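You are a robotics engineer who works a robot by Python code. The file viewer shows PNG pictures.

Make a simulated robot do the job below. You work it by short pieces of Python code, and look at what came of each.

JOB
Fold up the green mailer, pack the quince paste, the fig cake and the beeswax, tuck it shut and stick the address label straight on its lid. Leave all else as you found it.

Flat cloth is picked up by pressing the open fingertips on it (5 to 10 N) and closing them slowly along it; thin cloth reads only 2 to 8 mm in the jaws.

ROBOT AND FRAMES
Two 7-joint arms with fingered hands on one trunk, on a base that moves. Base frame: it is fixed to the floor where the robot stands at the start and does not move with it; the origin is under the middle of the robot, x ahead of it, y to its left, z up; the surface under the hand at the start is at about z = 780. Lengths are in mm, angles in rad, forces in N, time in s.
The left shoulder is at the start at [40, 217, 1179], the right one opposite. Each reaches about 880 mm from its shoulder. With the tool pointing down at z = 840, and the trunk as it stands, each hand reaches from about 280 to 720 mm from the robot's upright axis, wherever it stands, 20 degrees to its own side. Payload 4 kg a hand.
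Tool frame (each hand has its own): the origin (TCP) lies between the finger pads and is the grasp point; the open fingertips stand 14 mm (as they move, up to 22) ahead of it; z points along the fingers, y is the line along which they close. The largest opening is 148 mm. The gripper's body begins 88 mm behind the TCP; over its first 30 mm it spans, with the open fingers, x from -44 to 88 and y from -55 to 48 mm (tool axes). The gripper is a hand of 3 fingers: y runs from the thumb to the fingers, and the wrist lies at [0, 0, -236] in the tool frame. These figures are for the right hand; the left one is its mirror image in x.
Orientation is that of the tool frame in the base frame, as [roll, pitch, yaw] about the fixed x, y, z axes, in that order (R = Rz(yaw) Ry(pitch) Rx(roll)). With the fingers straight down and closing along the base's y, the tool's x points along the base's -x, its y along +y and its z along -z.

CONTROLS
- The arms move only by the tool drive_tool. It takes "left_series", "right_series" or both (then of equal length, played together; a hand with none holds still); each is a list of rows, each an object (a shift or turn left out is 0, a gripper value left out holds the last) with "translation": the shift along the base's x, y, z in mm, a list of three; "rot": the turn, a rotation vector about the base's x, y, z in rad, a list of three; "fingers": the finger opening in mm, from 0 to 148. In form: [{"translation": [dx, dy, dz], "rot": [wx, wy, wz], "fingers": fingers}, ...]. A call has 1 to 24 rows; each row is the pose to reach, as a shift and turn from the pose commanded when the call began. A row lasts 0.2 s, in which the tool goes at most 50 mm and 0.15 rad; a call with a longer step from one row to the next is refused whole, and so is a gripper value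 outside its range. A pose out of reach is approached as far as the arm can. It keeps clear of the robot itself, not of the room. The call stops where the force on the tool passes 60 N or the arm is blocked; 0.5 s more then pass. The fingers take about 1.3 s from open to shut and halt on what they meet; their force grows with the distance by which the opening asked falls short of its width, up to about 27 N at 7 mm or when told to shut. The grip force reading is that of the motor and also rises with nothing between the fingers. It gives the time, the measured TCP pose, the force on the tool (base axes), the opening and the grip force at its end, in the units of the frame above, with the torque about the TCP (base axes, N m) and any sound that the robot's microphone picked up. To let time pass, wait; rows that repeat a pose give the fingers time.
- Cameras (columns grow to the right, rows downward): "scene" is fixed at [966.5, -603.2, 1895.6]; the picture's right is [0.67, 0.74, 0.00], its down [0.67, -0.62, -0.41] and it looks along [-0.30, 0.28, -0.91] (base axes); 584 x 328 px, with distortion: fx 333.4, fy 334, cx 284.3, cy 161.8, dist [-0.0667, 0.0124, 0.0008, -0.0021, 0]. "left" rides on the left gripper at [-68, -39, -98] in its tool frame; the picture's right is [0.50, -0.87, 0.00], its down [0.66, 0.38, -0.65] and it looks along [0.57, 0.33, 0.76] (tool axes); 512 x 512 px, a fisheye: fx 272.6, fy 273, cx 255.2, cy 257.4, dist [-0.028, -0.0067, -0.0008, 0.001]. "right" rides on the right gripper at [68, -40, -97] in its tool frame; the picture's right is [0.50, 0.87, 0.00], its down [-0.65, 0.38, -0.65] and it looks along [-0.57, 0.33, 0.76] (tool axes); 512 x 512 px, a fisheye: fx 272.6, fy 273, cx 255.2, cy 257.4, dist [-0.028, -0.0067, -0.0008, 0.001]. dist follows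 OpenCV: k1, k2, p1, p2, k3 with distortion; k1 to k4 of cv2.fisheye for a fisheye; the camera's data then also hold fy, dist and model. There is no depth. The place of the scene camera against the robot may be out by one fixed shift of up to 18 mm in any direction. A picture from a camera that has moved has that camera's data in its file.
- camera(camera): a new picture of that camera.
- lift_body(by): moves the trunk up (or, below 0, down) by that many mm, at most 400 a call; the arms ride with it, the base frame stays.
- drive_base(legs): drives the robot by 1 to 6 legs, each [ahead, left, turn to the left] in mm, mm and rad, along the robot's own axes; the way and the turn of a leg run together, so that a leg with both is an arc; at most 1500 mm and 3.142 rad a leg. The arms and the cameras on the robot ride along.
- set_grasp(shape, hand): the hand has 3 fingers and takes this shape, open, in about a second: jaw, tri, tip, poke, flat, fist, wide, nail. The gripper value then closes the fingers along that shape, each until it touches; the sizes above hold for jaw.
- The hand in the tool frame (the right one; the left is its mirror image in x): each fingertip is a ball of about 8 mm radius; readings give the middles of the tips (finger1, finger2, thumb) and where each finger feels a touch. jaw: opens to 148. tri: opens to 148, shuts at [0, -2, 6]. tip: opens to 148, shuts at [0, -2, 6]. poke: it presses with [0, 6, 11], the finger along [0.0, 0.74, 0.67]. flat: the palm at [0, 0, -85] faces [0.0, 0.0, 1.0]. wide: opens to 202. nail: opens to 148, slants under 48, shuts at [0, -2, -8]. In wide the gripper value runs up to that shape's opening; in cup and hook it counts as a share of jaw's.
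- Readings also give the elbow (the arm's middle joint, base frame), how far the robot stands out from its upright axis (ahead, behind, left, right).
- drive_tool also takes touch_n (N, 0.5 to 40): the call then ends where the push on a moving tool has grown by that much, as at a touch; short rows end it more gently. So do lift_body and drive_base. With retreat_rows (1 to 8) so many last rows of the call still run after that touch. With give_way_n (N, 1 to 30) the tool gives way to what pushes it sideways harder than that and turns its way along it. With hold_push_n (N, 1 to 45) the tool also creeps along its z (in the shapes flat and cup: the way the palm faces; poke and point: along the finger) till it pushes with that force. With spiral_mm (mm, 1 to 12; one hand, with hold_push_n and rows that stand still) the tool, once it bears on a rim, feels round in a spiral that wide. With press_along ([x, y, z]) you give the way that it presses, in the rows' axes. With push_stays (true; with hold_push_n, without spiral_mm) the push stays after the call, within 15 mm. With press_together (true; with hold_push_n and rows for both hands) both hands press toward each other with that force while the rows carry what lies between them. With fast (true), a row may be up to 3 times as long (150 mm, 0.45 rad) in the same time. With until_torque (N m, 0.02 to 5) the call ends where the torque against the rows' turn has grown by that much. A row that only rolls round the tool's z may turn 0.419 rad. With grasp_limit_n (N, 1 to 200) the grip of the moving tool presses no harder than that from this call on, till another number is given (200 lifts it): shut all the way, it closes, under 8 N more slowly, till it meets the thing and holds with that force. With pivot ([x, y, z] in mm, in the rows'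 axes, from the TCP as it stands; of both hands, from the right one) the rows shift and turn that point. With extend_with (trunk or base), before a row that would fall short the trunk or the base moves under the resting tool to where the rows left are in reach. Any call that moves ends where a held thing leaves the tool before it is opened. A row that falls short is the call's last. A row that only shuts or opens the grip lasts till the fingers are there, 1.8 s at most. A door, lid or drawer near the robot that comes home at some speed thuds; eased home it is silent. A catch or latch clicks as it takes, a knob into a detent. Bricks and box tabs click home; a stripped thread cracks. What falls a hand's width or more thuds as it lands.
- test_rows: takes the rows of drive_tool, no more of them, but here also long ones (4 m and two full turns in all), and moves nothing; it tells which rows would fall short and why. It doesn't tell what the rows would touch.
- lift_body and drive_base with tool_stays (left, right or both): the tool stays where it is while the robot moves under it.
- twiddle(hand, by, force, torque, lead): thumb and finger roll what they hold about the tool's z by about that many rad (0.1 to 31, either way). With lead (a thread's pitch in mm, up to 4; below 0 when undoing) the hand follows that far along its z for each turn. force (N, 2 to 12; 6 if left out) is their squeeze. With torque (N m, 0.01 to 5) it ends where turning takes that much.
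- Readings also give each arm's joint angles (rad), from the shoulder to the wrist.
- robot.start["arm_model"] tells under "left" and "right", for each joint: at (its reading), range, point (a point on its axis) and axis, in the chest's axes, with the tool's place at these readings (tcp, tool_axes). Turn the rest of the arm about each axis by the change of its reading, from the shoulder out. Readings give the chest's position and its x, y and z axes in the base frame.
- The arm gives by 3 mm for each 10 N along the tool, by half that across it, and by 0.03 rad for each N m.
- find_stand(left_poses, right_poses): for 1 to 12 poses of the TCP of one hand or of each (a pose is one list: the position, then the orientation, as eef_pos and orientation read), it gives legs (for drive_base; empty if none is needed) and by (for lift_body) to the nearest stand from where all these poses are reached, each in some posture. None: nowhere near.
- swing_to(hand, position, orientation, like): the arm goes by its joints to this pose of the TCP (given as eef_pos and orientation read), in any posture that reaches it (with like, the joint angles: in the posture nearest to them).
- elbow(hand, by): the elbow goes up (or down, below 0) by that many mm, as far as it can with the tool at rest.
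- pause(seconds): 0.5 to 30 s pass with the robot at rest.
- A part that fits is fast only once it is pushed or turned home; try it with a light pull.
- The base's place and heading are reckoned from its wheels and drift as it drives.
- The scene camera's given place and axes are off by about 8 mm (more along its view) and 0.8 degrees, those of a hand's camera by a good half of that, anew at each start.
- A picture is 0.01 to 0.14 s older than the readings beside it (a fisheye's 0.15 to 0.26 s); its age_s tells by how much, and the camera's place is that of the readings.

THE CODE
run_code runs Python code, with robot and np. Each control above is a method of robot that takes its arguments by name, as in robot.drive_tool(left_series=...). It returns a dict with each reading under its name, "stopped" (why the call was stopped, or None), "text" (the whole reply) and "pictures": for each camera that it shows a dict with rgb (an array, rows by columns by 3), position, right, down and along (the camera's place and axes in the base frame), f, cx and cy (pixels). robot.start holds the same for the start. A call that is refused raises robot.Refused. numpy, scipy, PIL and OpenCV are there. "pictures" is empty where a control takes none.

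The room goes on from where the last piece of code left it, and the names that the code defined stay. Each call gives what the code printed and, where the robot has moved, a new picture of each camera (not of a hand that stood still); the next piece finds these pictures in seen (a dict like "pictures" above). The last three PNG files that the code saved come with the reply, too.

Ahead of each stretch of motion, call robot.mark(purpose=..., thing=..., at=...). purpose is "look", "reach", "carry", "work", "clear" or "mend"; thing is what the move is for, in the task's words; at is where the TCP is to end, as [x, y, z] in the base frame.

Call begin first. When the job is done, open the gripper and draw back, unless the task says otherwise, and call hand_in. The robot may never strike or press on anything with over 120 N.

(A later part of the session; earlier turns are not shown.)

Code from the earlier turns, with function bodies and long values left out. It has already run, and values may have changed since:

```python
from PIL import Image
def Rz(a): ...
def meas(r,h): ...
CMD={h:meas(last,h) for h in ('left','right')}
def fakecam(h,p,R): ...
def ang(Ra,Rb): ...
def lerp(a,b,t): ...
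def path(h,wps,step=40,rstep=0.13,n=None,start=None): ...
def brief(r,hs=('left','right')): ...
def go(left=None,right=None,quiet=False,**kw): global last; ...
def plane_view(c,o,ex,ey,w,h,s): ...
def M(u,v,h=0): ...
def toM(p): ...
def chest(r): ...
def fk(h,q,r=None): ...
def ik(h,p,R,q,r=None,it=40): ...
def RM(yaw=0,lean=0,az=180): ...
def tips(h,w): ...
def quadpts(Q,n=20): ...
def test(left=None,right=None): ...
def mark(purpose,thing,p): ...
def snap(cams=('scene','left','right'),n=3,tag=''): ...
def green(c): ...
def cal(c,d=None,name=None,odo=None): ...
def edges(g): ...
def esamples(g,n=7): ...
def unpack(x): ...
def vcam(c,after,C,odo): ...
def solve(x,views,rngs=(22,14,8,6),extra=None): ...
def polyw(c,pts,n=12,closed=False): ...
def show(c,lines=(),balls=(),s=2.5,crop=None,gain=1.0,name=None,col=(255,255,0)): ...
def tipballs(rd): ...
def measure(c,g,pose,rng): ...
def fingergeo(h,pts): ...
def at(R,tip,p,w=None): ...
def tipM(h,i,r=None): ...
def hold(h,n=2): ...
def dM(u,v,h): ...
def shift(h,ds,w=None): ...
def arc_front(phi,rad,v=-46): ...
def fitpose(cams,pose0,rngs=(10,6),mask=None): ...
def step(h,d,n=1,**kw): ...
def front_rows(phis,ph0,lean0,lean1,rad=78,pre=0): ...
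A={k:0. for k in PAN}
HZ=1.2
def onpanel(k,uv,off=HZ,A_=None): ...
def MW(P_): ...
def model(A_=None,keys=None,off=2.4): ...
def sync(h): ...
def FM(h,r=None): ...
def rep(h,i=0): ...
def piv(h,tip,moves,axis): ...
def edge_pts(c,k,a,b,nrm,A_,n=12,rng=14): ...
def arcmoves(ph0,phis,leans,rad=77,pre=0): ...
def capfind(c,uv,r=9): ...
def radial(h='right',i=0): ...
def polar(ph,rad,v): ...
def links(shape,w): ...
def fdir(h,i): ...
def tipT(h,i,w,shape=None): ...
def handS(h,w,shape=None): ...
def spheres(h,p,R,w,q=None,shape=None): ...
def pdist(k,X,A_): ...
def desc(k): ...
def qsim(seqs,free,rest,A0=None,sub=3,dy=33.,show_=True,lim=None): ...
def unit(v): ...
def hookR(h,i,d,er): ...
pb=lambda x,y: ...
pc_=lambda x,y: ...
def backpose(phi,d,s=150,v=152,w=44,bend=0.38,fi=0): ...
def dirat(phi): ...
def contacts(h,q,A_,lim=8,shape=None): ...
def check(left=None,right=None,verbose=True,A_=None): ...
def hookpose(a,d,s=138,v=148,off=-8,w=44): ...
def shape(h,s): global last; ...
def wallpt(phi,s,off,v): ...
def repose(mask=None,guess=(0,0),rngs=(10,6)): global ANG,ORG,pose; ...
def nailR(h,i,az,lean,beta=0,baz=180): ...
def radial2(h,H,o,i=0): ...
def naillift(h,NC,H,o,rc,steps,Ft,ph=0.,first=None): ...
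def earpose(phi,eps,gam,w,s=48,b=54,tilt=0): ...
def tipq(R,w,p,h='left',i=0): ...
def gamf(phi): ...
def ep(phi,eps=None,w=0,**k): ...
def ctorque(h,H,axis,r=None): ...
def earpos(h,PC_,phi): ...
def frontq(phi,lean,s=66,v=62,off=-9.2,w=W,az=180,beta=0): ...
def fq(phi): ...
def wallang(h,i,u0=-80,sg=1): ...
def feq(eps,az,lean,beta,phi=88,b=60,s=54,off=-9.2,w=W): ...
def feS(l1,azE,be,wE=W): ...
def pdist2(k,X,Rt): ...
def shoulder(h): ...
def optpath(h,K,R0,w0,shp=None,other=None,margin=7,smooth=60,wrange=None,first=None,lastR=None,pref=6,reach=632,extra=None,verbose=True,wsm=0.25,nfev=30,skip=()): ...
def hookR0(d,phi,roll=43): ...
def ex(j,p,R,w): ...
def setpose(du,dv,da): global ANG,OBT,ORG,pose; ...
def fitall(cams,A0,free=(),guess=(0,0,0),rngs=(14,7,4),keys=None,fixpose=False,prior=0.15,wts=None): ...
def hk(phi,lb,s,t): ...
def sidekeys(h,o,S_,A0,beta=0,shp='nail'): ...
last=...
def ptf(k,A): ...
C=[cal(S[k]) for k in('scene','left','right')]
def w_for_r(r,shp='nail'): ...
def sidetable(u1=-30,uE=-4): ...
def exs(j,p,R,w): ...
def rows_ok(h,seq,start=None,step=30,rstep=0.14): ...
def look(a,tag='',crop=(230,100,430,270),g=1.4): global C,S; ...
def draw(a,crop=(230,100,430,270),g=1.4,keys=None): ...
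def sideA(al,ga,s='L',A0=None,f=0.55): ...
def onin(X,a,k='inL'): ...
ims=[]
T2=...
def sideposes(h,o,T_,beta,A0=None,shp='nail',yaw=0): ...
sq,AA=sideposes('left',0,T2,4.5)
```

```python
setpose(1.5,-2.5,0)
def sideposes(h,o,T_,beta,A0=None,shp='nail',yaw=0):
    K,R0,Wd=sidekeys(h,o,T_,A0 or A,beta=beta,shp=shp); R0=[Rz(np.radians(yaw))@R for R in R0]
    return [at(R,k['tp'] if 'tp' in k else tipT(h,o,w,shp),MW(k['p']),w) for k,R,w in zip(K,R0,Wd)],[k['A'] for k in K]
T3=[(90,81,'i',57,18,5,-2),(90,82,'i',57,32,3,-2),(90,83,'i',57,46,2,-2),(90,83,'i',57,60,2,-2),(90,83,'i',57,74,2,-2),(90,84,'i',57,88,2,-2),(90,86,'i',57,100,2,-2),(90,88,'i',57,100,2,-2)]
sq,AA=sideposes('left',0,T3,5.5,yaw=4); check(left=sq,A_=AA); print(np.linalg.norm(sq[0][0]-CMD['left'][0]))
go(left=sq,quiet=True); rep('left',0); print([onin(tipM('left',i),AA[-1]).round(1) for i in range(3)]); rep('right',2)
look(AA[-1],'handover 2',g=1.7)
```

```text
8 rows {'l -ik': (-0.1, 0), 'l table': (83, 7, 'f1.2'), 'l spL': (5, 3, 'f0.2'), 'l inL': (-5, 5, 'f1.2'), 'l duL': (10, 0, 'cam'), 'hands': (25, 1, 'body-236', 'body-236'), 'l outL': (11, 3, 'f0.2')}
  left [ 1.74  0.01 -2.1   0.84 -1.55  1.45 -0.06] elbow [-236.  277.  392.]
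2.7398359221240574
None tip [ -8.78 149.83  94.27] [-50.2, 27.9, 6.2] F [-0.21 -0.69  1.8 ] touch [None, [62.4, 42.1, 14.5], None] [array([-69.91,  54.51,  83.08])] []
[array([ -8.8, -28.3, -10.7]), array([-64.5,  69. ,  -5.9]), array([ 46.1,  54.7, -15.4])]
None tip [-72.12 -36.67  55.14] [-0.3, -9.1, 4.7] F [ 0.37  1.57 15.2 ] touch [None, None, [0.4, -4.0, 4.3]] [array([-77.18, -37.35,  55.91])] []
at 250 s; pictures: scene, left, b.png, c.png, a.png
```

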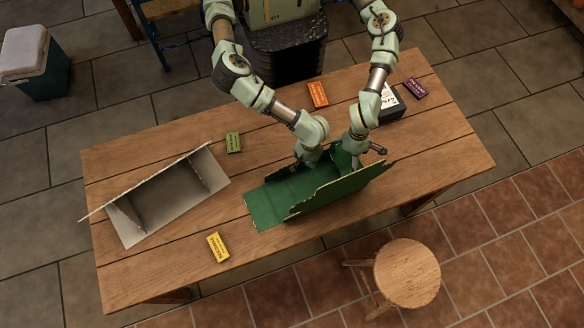

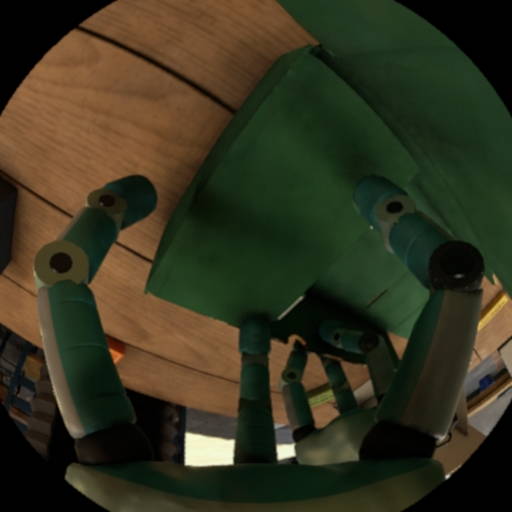

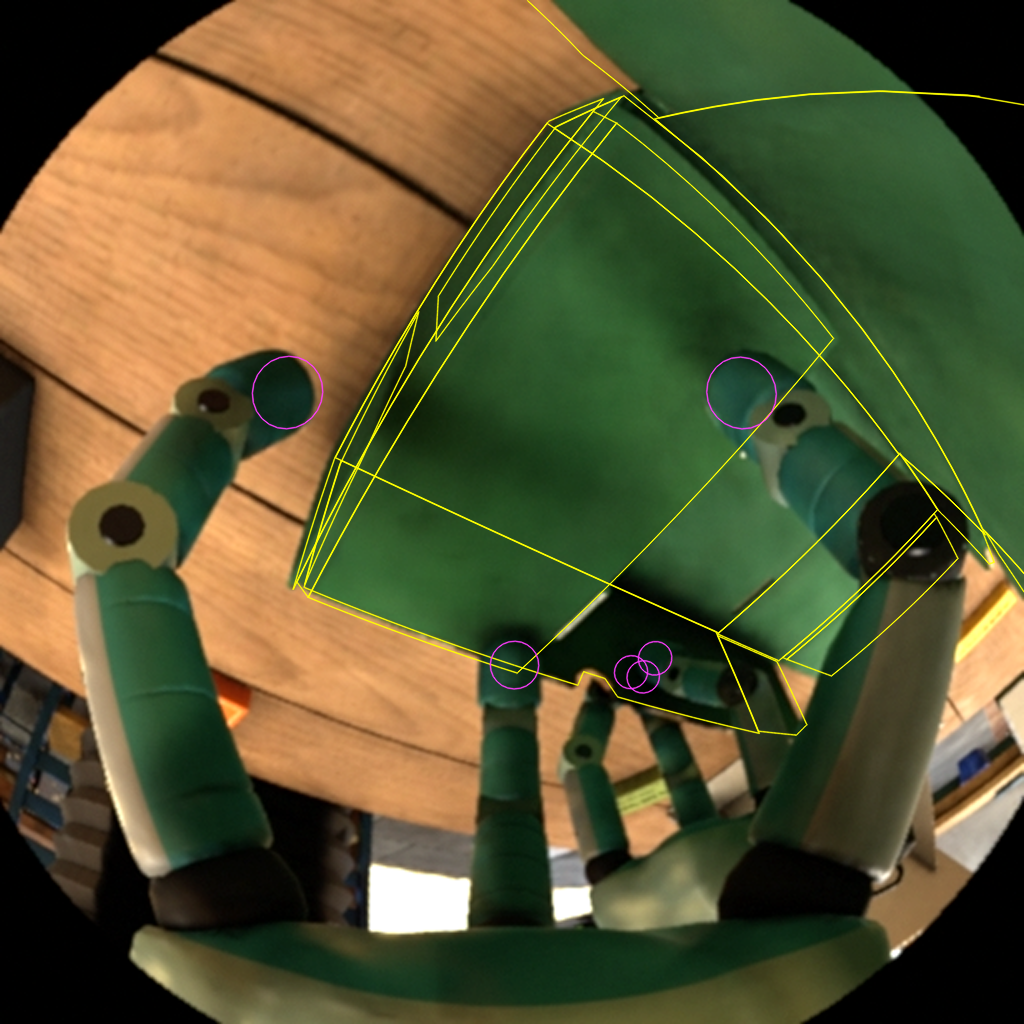

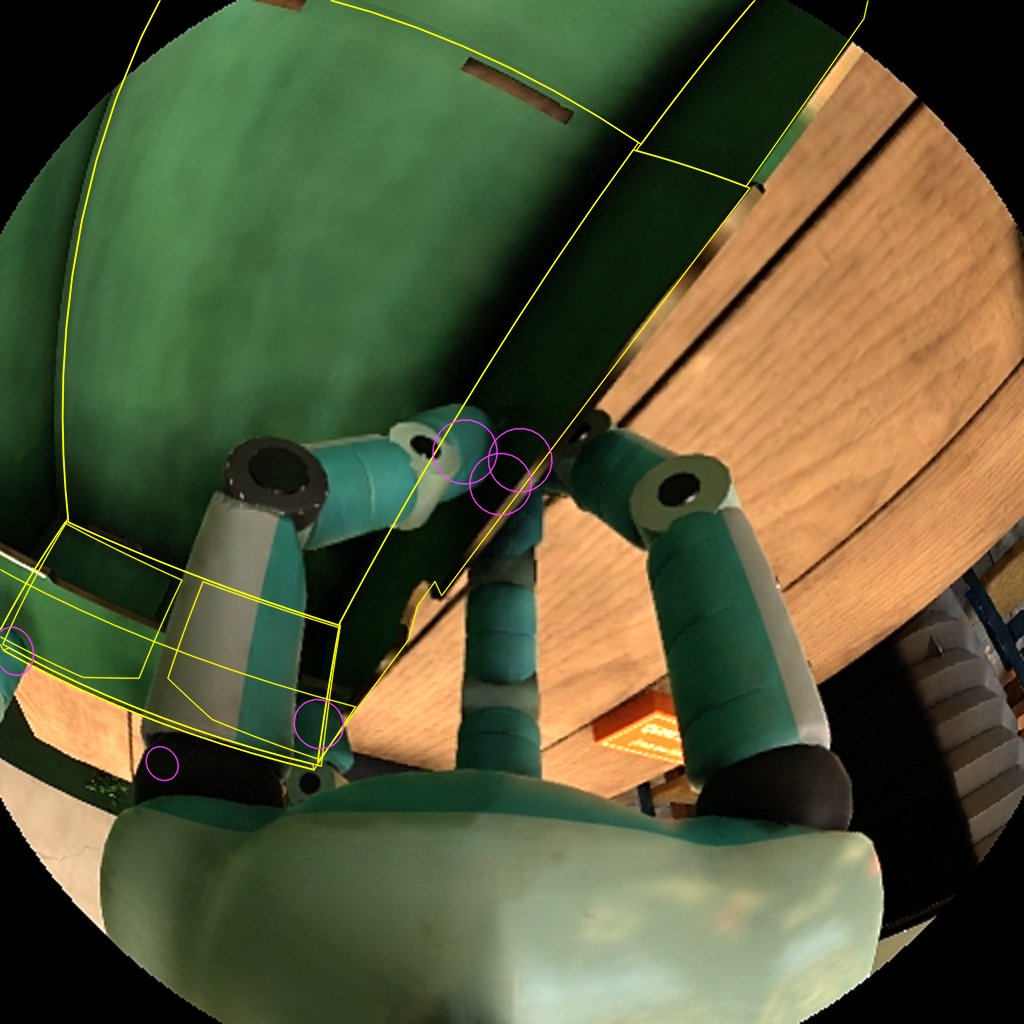

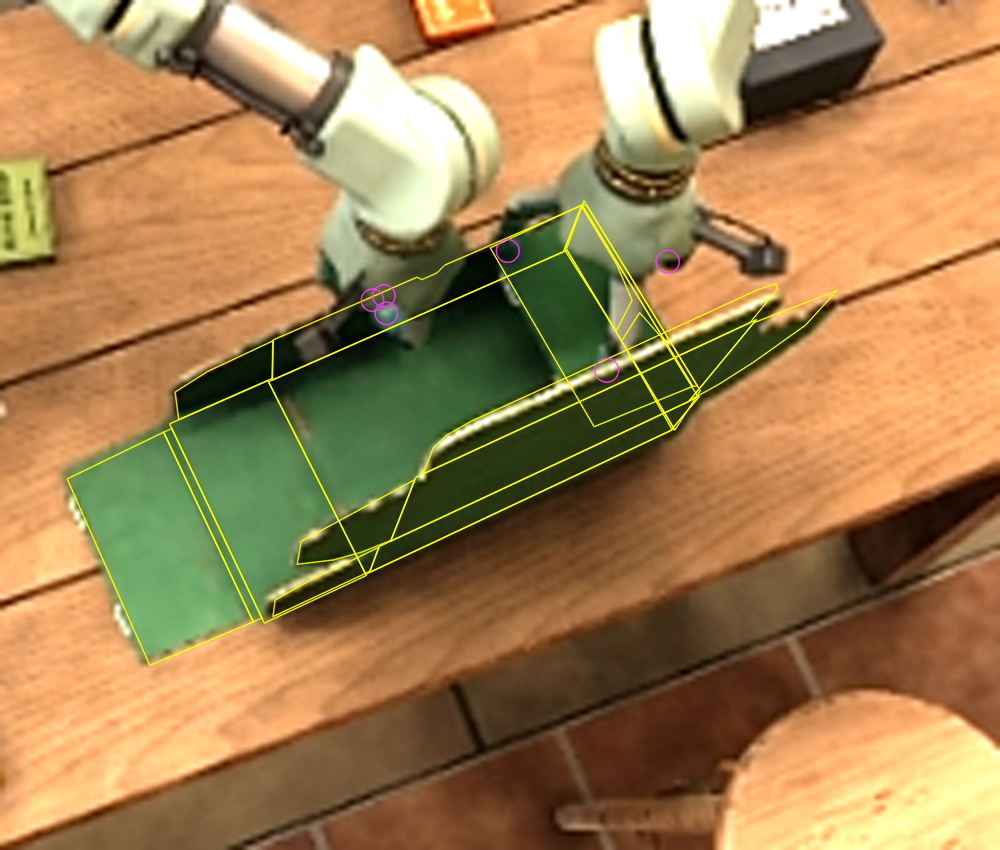

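```python
def squeezetable(KK,uE,lam=1):
    T=[]
    for ga,t,vo in KK:
        vi=abs(onpanel('inL',(0,211.5+t),HZ-9.2,sideA(90,ga))[1]); T.append((90,ga,'i',t,round(w_for_r((vo-vi)/1.5)),lam,uE))
    return T
T4=squeezetable([(94,57,146),(101,56,142),(110,55,139),(120,53,136.5),(130,52,135.5),(140,50,135),(149,49,135),(156,48,135)],4)
T4[0]=T4[0][:6]+(2,); sq,AA=sideposes('left',0,T4,4.5,yaw=1.5); print(T4); check(left=sq,A_=AA); print(np.linalg.norm(sq[0][0]-CMD['left'][0]))
mark('work','green mailer: left inner panel',sq[-1][0])
go(left=sq[:4]+sq[3:4],quiet=True); rep('left',0); print([onin(tipM('left',i),AA[3]).round(1) for i in range(3)])
if np.linalg.norm(FM('left'))<8 and last['stopped'] is None:
    go(left=sq[4:]+sq[-1:],quiet=True); rep('left',0); print([onin(tipM('left',i),AA[-1]).round(1) for i in range(3)]); rep('right',2)
look(AA[-1],'squeeze 1',g=1.8)
```

```text
[(90, 94, 'i', 57, 94, 1, 2), (90, 101, 'i', 56, 88, 1, 4), (90, 110, 'i', 55, 82, 1, 4), (90, 120, 'i', 53, 74, 1, 4), (90, 130, 'i', 52, 67, 1, 4), (90, 140, 'i', 50, 57, 1, 4), (90, 149, 'i', 49, 49, 1, 4), (90, 156, 'i', 48, 42, 1, 4)]
8 rows {'l -ik': (-0.3, 0), 'l table': (31, 7, 'f1.2'), 'l inL': (-4, 0, 'f1.2'), 'l duL': (-4, 7, 'cam'), 'hands': (31, 2, 'body-236', 'body-236'), 'l lid': (10, 1, 'cam'), 'l outL': (0, 4, 'f0.2'), 'l spL': (5, 2, 'f0.2'), 'l feL': (2, 5, 'f0.2'), 'l beL': (4, 5, 'f0.2'), 'l front': (9, 6, 'f1.0')}
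  left [ 1.6  -0.03 -2.12  0.68 -1.56  1.41 -0.18] elbow [-236.  264.  340.]
8.265031967066463
None tip [  0.58 135.94  85.97] [-38.0, 22.0, 3.1] F [-2.92 -2.44 35.6 ] touch [[-36.8, 22.0, 10.7], [42.4, 29.8, 14.8], None] [array([  0.68, 135.03,  78.33]), array([-42.96,  69.01,  69.05])] []
[array([  0.6, -15.3,   5.2]), array([-40.4,  50.8, -23.1]), array([ 41.9,  41.3, -26.4])]
at 252 s; pictures: scene, left, b.png, c.png, a.png
```

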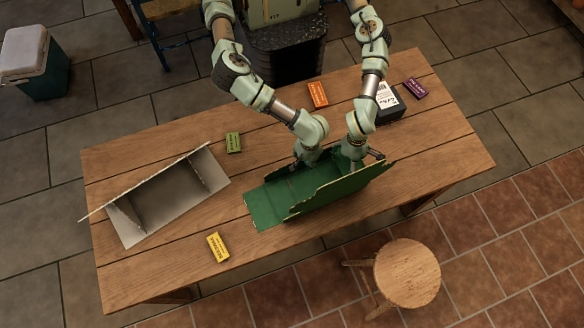

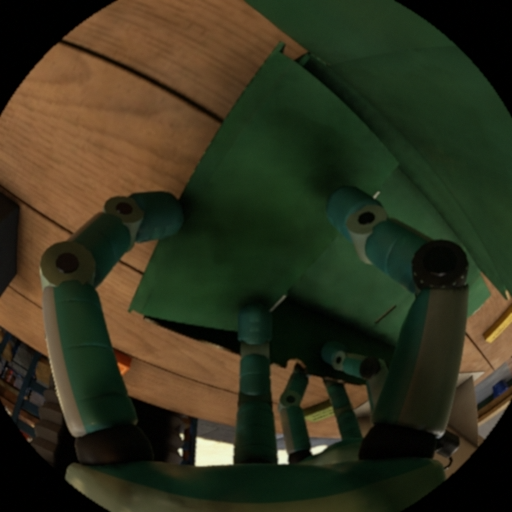

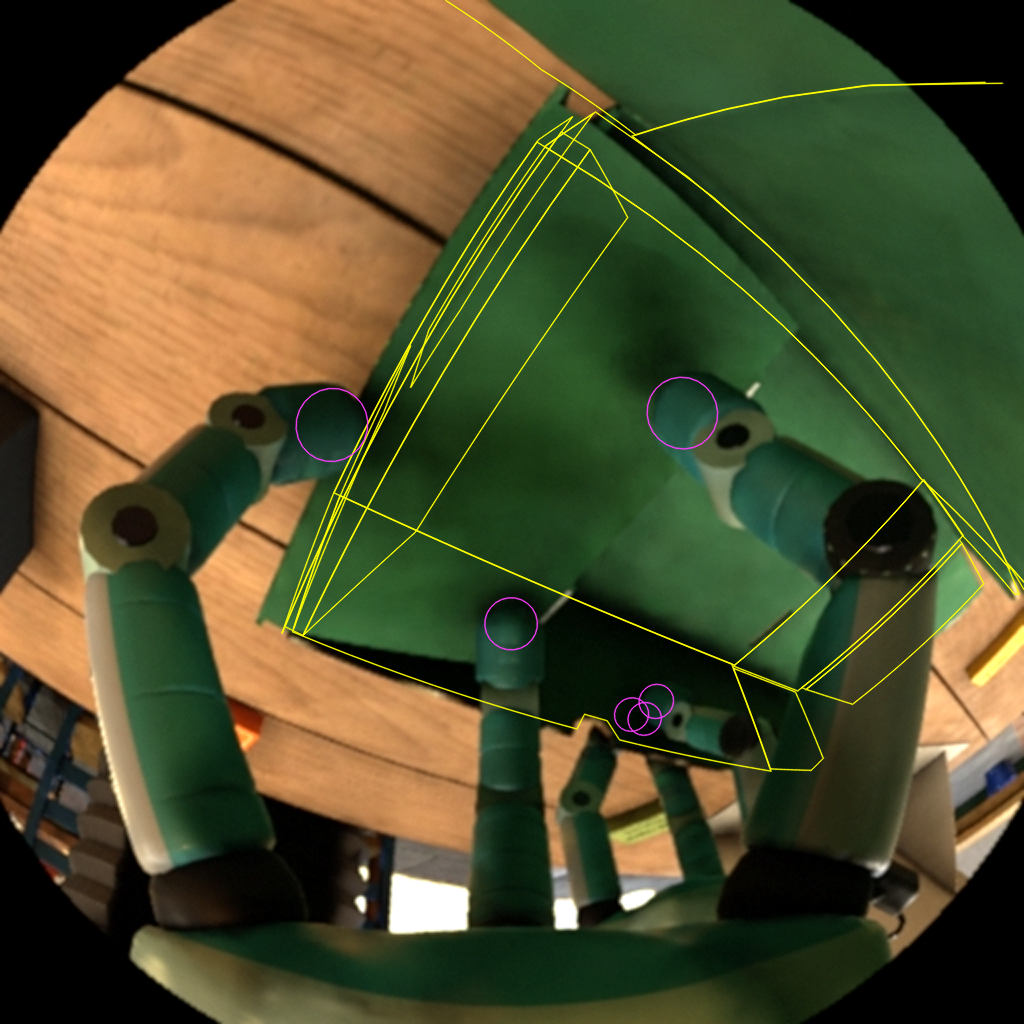

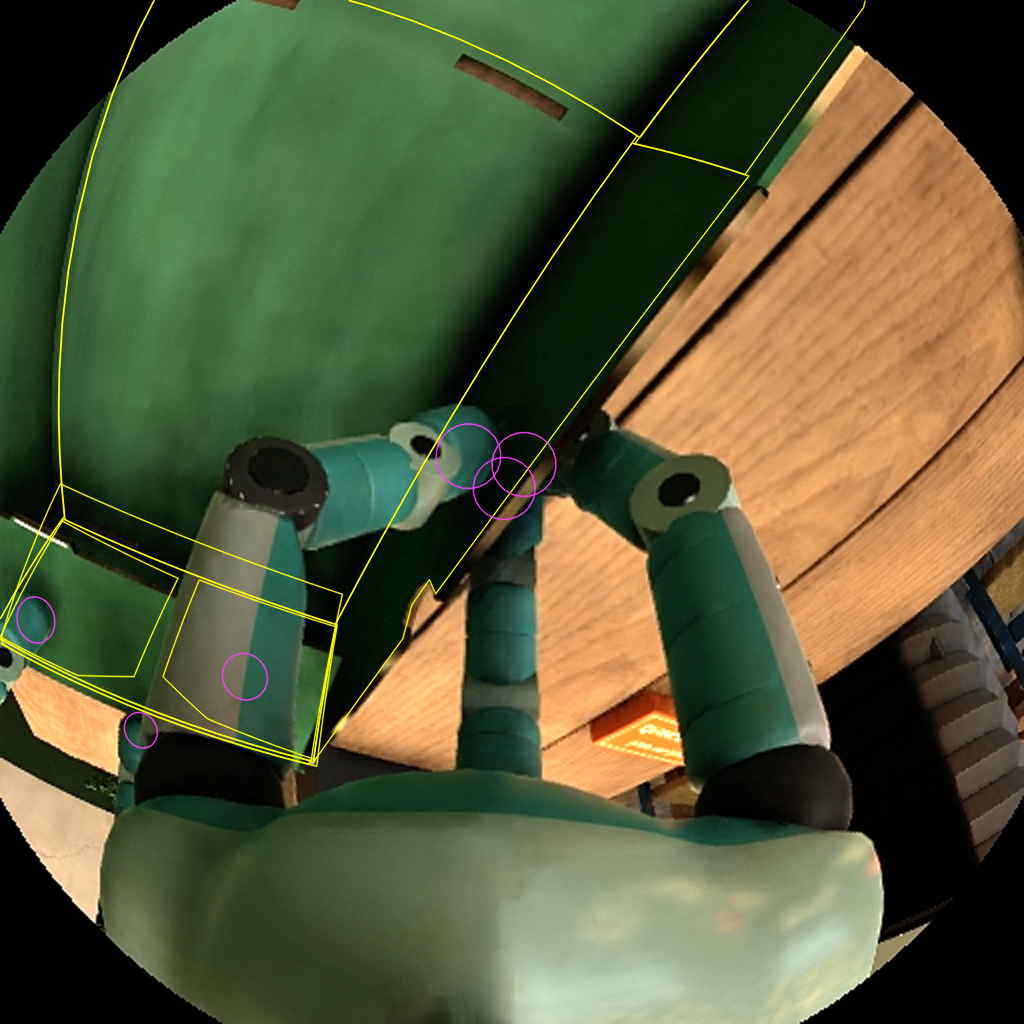

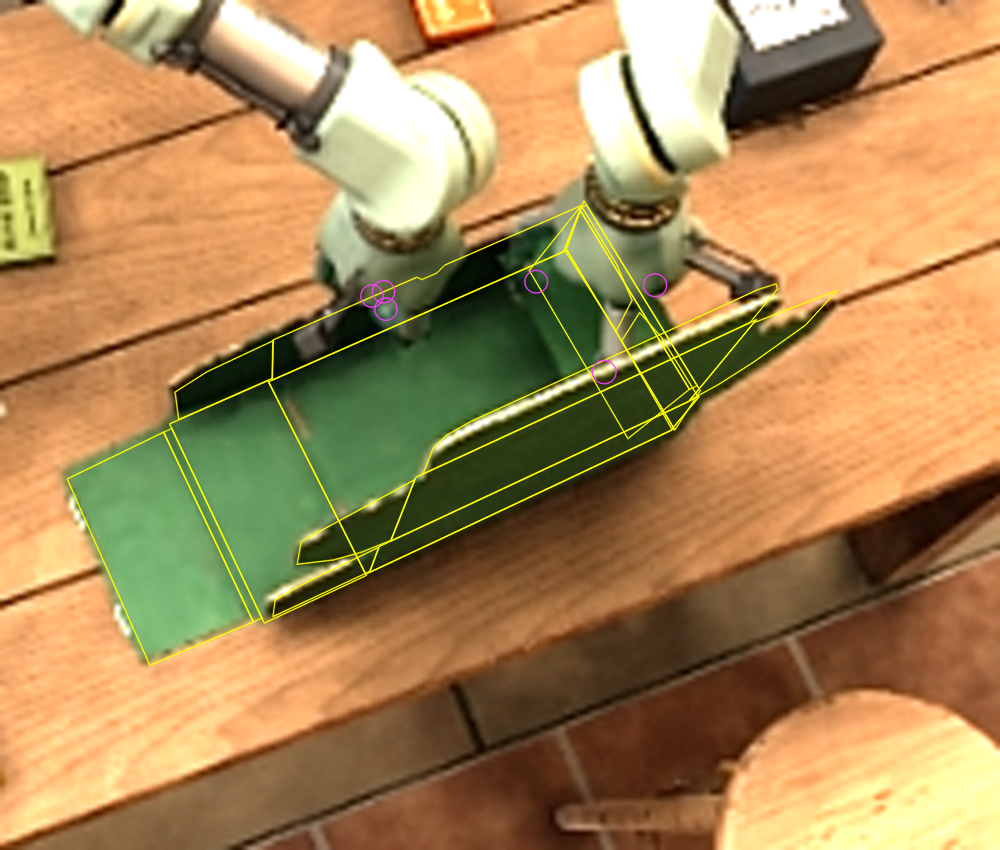

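```python
pm,Rm_=meas(last,'left')
T5=squeezetable([(88,60,147),(90,62,151),(98,62,151),(106,62,149),(113,62,143)],4,lam=4)
T5[0]=T5[0][:5]+(2,4); sq,AA=sideposes('left',0,T5,5,yaw=1.5); print(T5); check(left=sq,A_=AA)
up1=(pm+[0,0,7],Rm_,78)
mark('mend','green mailer: left inner panel',sq[-1][0])
go(left=[up1,sq[0],sq[1],sq[1]],quiet=True); rep('left',0); print([onin(tipM('left',i),AA[1]).round(1) for i in range(3)]); rep('right',2)
go(left=sq[2:]+sq[-1:],touch_n=8,quiet=True); rep('left',0); print([onin(tipM('left',i),AA[-1]).round(1) for i in range(3)]); rep('right',2)
look(AA[-1],'squeeze 2',g=1.8)
```

```text
[(90, 88, 'i', 60, 98, 2, 4), (90, 90, 'i', 62, 107, 4, 4), (90, 98, 'i', 62, 108, 4, 4), (90, 106, 'i', 62, 105, 4, 4), (90, 113, 'i', 62, 95, 4, 4)]
5 rows {'l -ik': (-0.1, 2), 'l table': (54, 4, 'f0.2'), 'l inL': (-5, 1, 'f1.2'), 'l duL': (1, 3, 'cam'), 'hands': (38, 0, 'body-236', 'body-236'), 'l feL': (9, 4, 'f0.2'), 'l beL': (11, 4, 'f0.2'), 'l outL': (7, 4, 'f0.2'), 'l spL': (10, 4, 'f0.2')}
  left [ 1.65 -0.02 -2.08  0.69 -1.53  1.43 -0.19] elbow [-241.  263.  362.]
None tip [ -0.77 151.97  89.03] [-52.9, 31.3, 6.3] F [-0.9  -0.48  0.4 ] touch [None, [52.4, 36.4, 15.3], None] [array([-55.11,  61.52,  81.22])] []
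[array([ -0.8, -30.9,  -4.6]), array([-50.8,  62.5,  -6.5]), array([ 54.4,  59.3, -15.6])]
None tip [-72.29 -37.29  56.61] [0.4, -7.9, 3.1] F [-0.79  0.91 14.6 ] touch [None, None, [-0.2, -4.4, 3.6]] [array([-75.81, -36.68,  56.38])] []
stopped in row 4 (left hand): the force on the tool changed by as much as was asked; the commanded pose now lies on the row's line, as far along as the tool got tip [ -1.7  149.55  68.85] [-52.1, 30.3, 5.6] F [0.03 0.95 1.  ] touch None [] []
[array([ -1.7, -21.3,  24.7]), array([-54. ,  63.8, -14.1]), array([ 48.8,  54.1, -18.1])]
stopped in row 4 (left hand): the force on the tool changed by as much as was asked; the commanded pose now lies on the row's line, as far along as the tool got tip [-73.21 -39.47  56.31] [0.4, -7.9, 3.1] F [-1.56 -1.41 16.4 ] touch [None, None, [-0.6, -4.3, 4.7]] [array([-76.91, -38.45,  54.99])] []
at 256 s; pictures: scene, left, b.png, c.png, a.png
```

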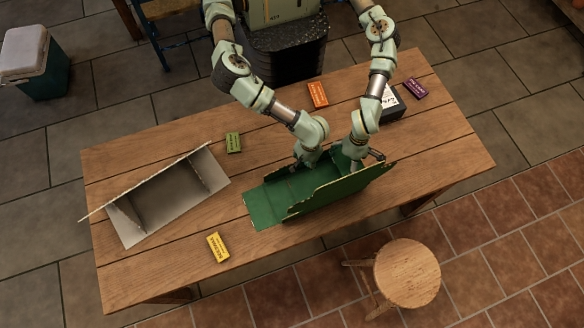

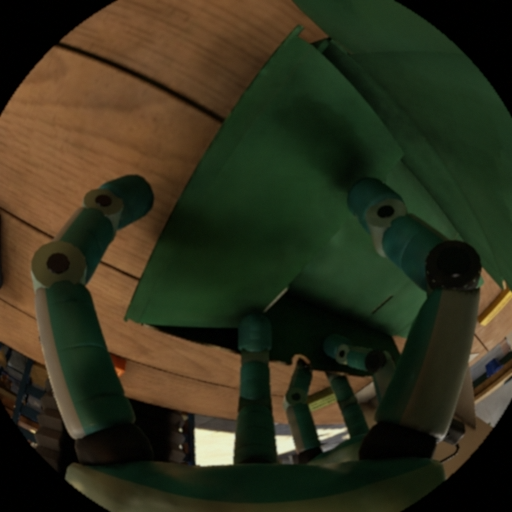

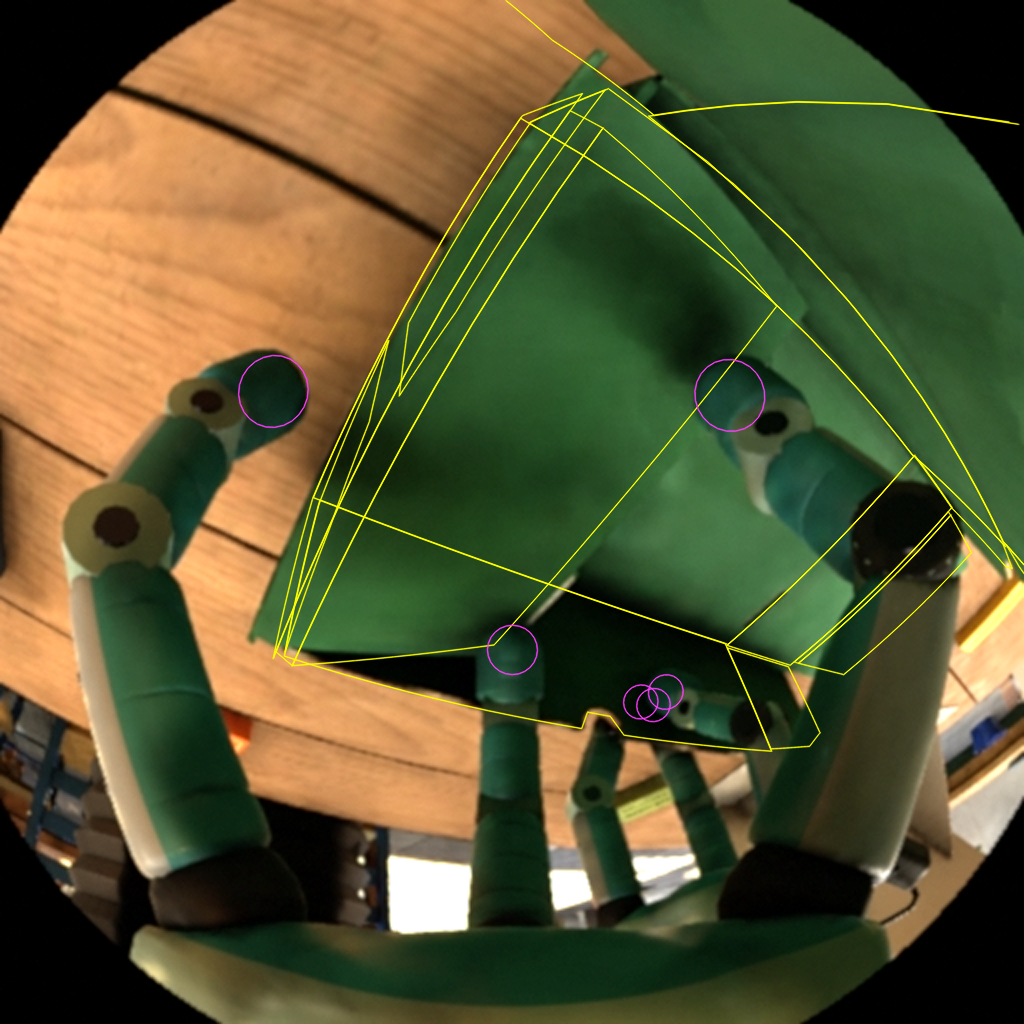

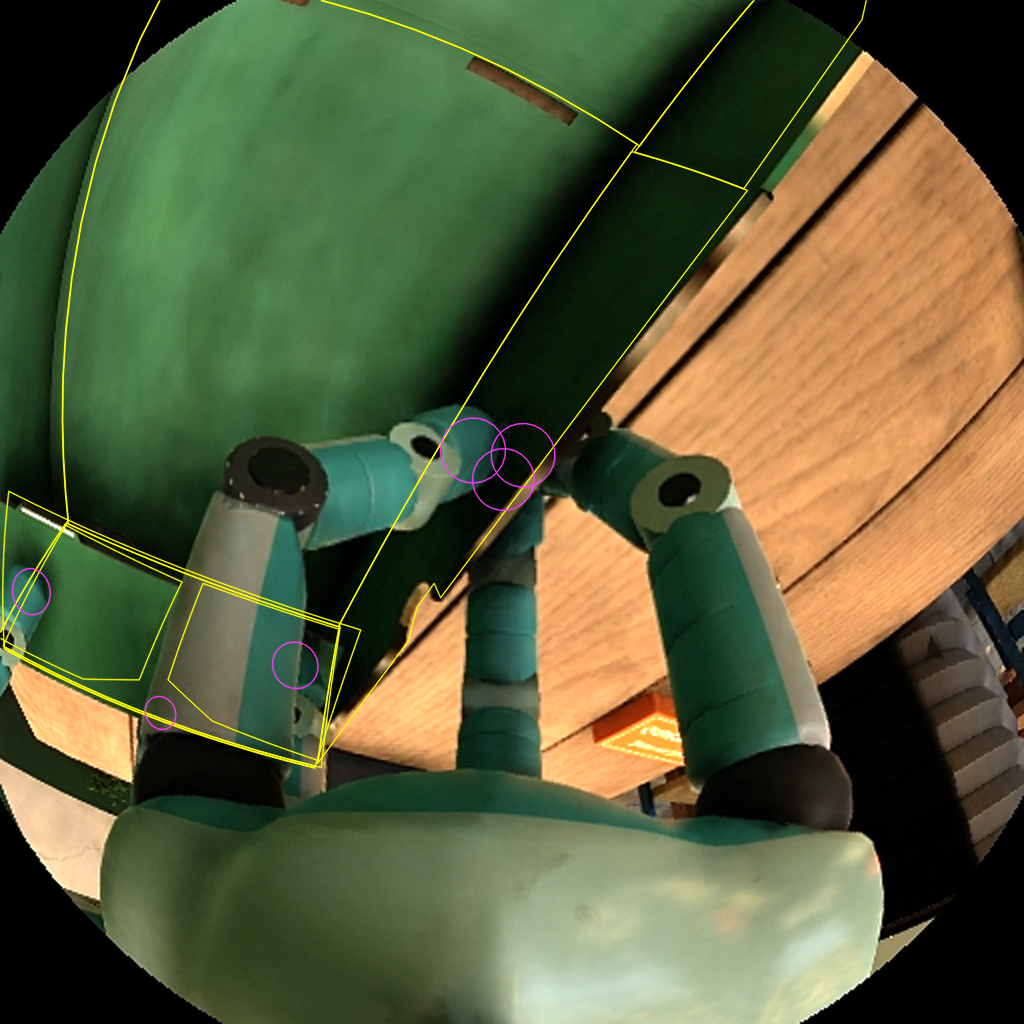

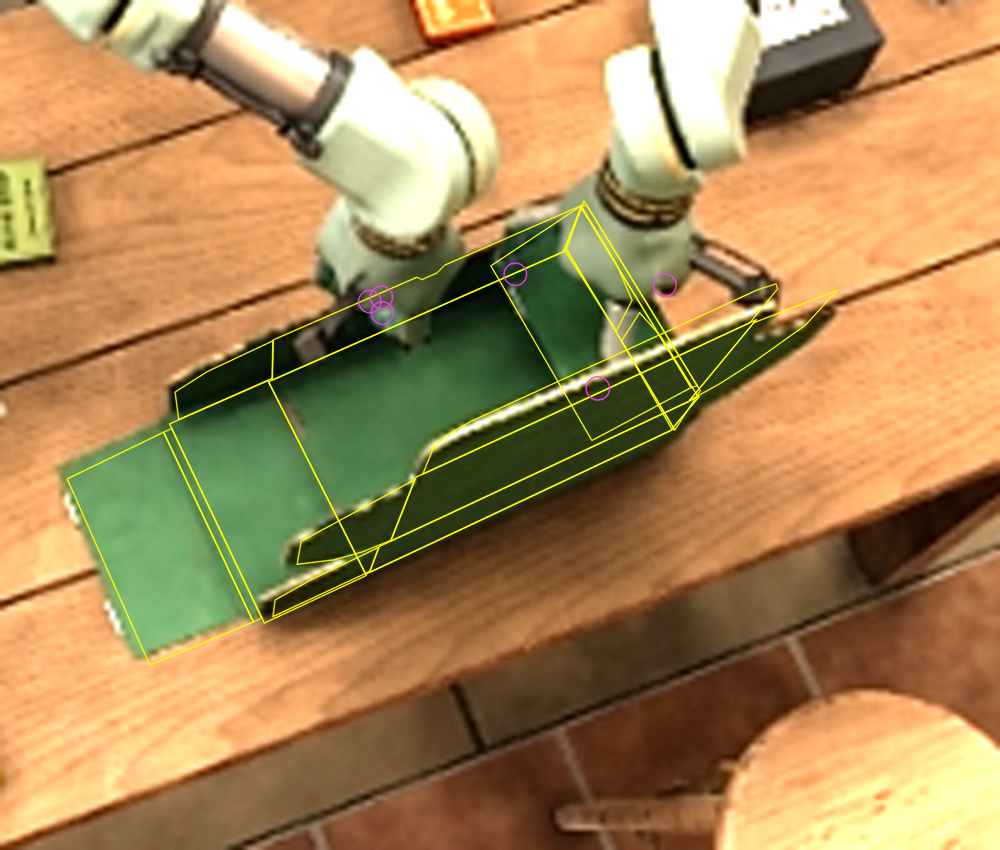

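```python
a0=sideA(84,120); a0['front']=88.
x=fitall(C,a0,('front','outL'),guess=(0,-2,-1.8),rngs=(8,5,4),wts=(1.5,1,1),keys=['floor','front','outL','outR','inR','feR']); setpose(*x[:3]); a0.update(front=x[3],outL=x[4]); A['front']=x[3]
print([tipM('left',i).round(1) for i in range(3)],[onin(tipM('left',i),a0).round(1) for i in range(3)],contacts('left',(*meas(last,'left'),104),a0,10))
draw(a0,g=2.0)
```

```text
shift [ 3.89 -4.93 -2.47] {'front': 89.6, 'outL': 83.1} med 1.09 {'s:floor': 37, 's:front': 7, 's:outL': 11, 's:outR': 2, 's:inR': 41, 's:feR': 16, 'l:floor': 15, 'l:front': 12, 'l:inR': 9, 'r:front': 15, 'r:outL': 9, 'r:feR': 6}
[array([-12.2, 154.1,  68.8]), array([-60.5,  58.4,  71.3]), array([41.9, 70.2, 78.8])] [array([-12.2, -16.7,  22.5]), array([-60.5,  70.4, -17.3]), array([ 41.9,  56.6, -19.6])] ['outL~f0.2 10', 'inL~f1.2 7']
at 256 s; pictures: b.png, c.png, a.png
```

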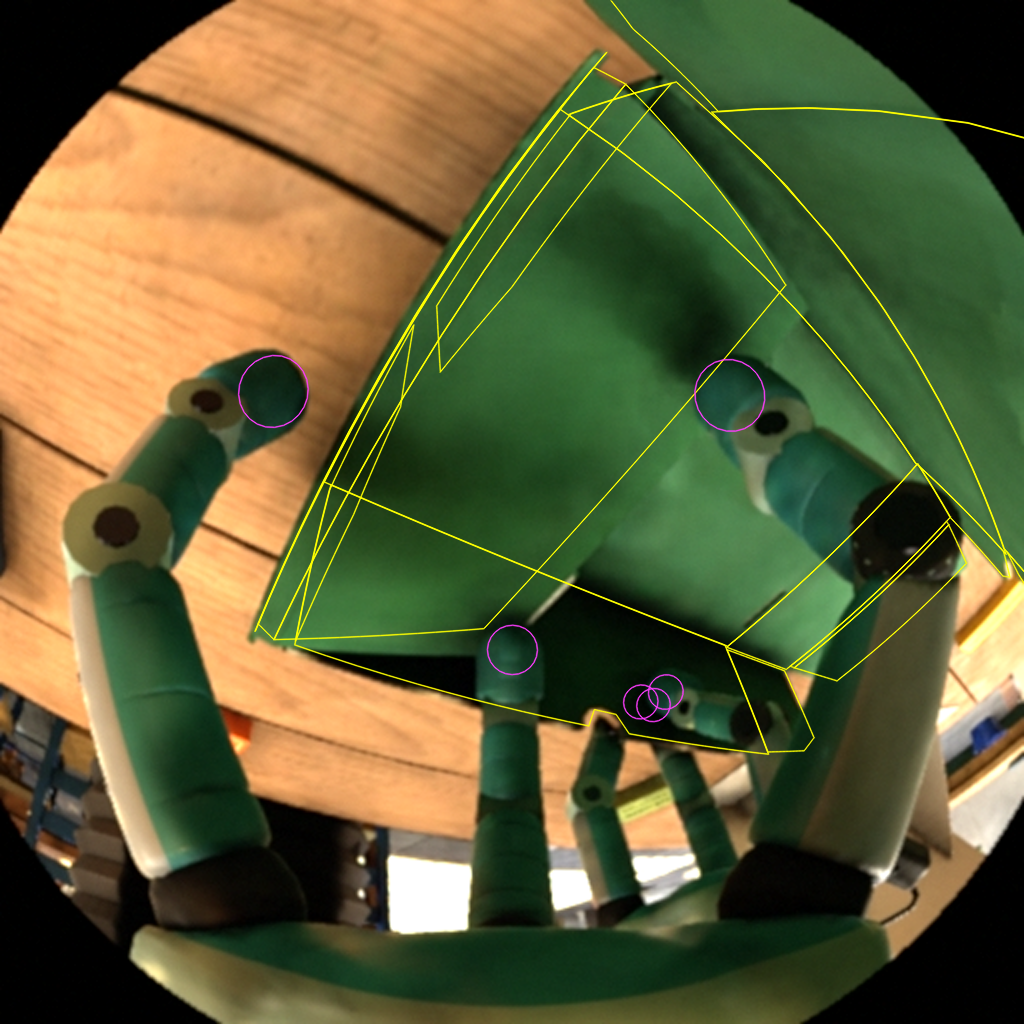

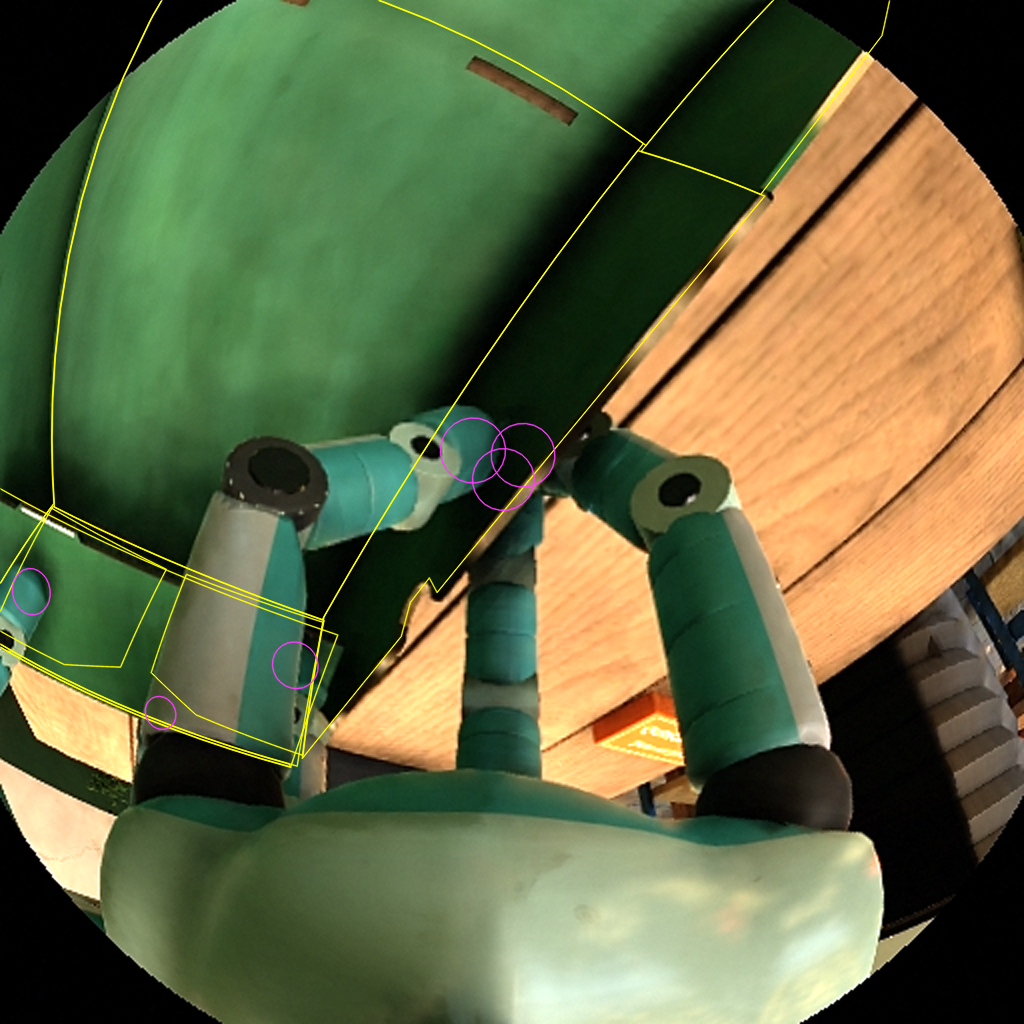

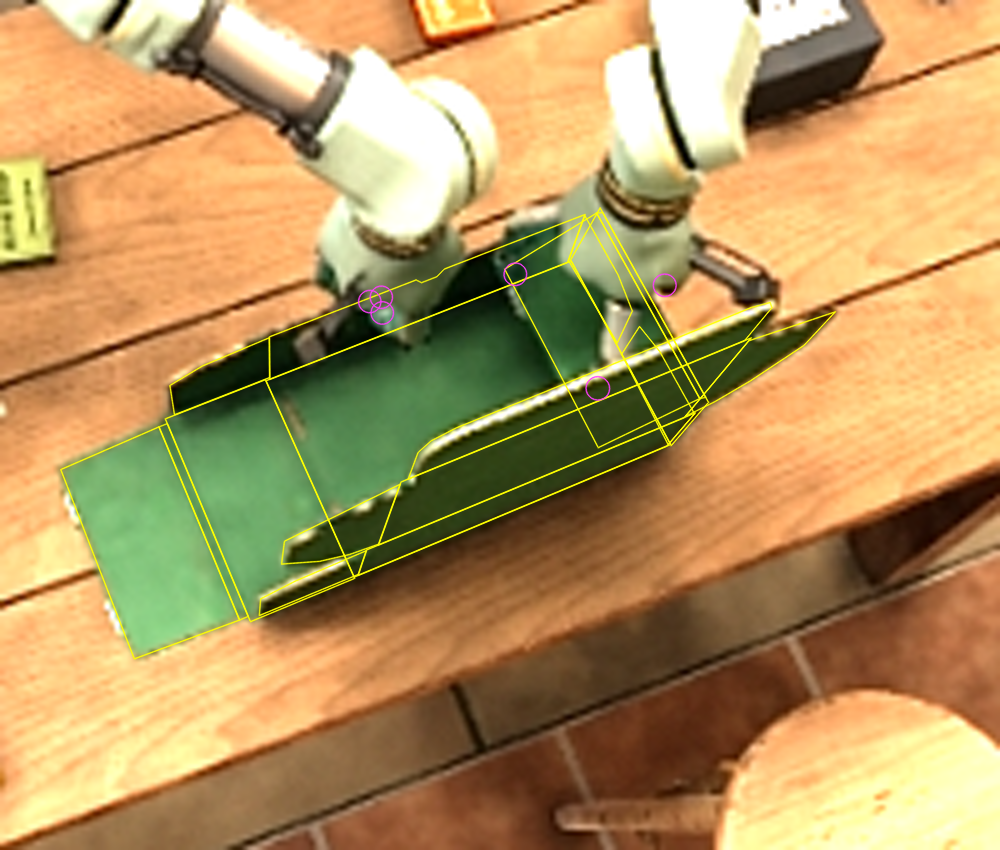

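```python
setpose(0,1.5,0)
T6=squeezetable([(111,64,146),(115,64,139),(121,63,135.5),(129,62,135),(138,61,135),(146,60,135),(153,59,135)],0,lam=3)
sq,AA=sideposes('left',0,T6,4.5,yaw=1); print(T6); check(left=sq,A_=AA); print(np.linalg.norm(sq[0][0]-CMD['left'][0]))
mark('work','green mailer: left inner panel',sq[-1][0])
go(left=sq+sq[-1:],touch_n=10,quiet=True); rep('left',0); print([onin(tipM('left',i),AA[-1]).round(1) for i in range(3)]); rep('right',2)
look(AA[-1],'squeeze 3',g=2.0)
```

```text
[(90, 111, 'i', 64, 102, 3, 0), (90, 115, 'i', 64, 92, 3, 0), (90, 121, 'i', 63, 83, 3, 0), (90, 129, 'i', 62, 76, 3, 0), (90, 138, 'i', 61, 69, 3, 0), (90, 146, 'i', 60, 60, 3, 0), (90, 153, 'i', 59, 52, 3, 0)]
7 rows {'l -ik': (-0.1, 0), 'l table': (22, 6, 'f0.2'), 'l feL': (1, 3, 'f0.2'), 'l outL': (-1, 3, 'f0.2'), 'l spL': (5, 2, 'f0.1'), 'l inL': (-3, 0, 'f1.2'), 'l duL': (0, 6, 'cam'), 'hands': (32, 1, 'body-236', 'body-236'), 'l lid': (11, 1, 'cam'), 'l beL': (5, 3, 'f0.2'), 'l front': (6, 6, 'f1.0')}
  left [ 1.57 -0.04 -2.09  0.63 -1.54  1.4  -0.27] elbow [-251.  252.  330.]
11.031358380644821
stopped in row 5 (left hand): the force on the tool changed by as much as was asked; the commanded pose now lies on the row's line, as far along as the tool got tip [  1.08 137.44  53.14] [-39.6, 22.2, 3.8] F [ 0.25 -0.12  0.8 ] touch [None, [44.2, 31.2, 12.8], None] [array([-46.58,  67.99,  43.73])] []
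[array([ 1.1, 16.6, 28.5]), array([-44. ,  49.8, -35.9]), array([ 38.1,  41.6, -32.7])]
stopped in row 5 (left hand): the force on the tool changed by as much as was asked; the commanded pose now lies on the row's line, as far along as the tool got tip [-75.   -38.72  56.63] [0.4, -7.9, 3.1] F [-1.17 -3.05 17.1 ] touch [None, None, [-0.5, -3.9, 3.8]] [array([-79.07, -37.97,  56.22])] []
at 258 s; pictures: scene, left, b.png, c.png, a.png
```

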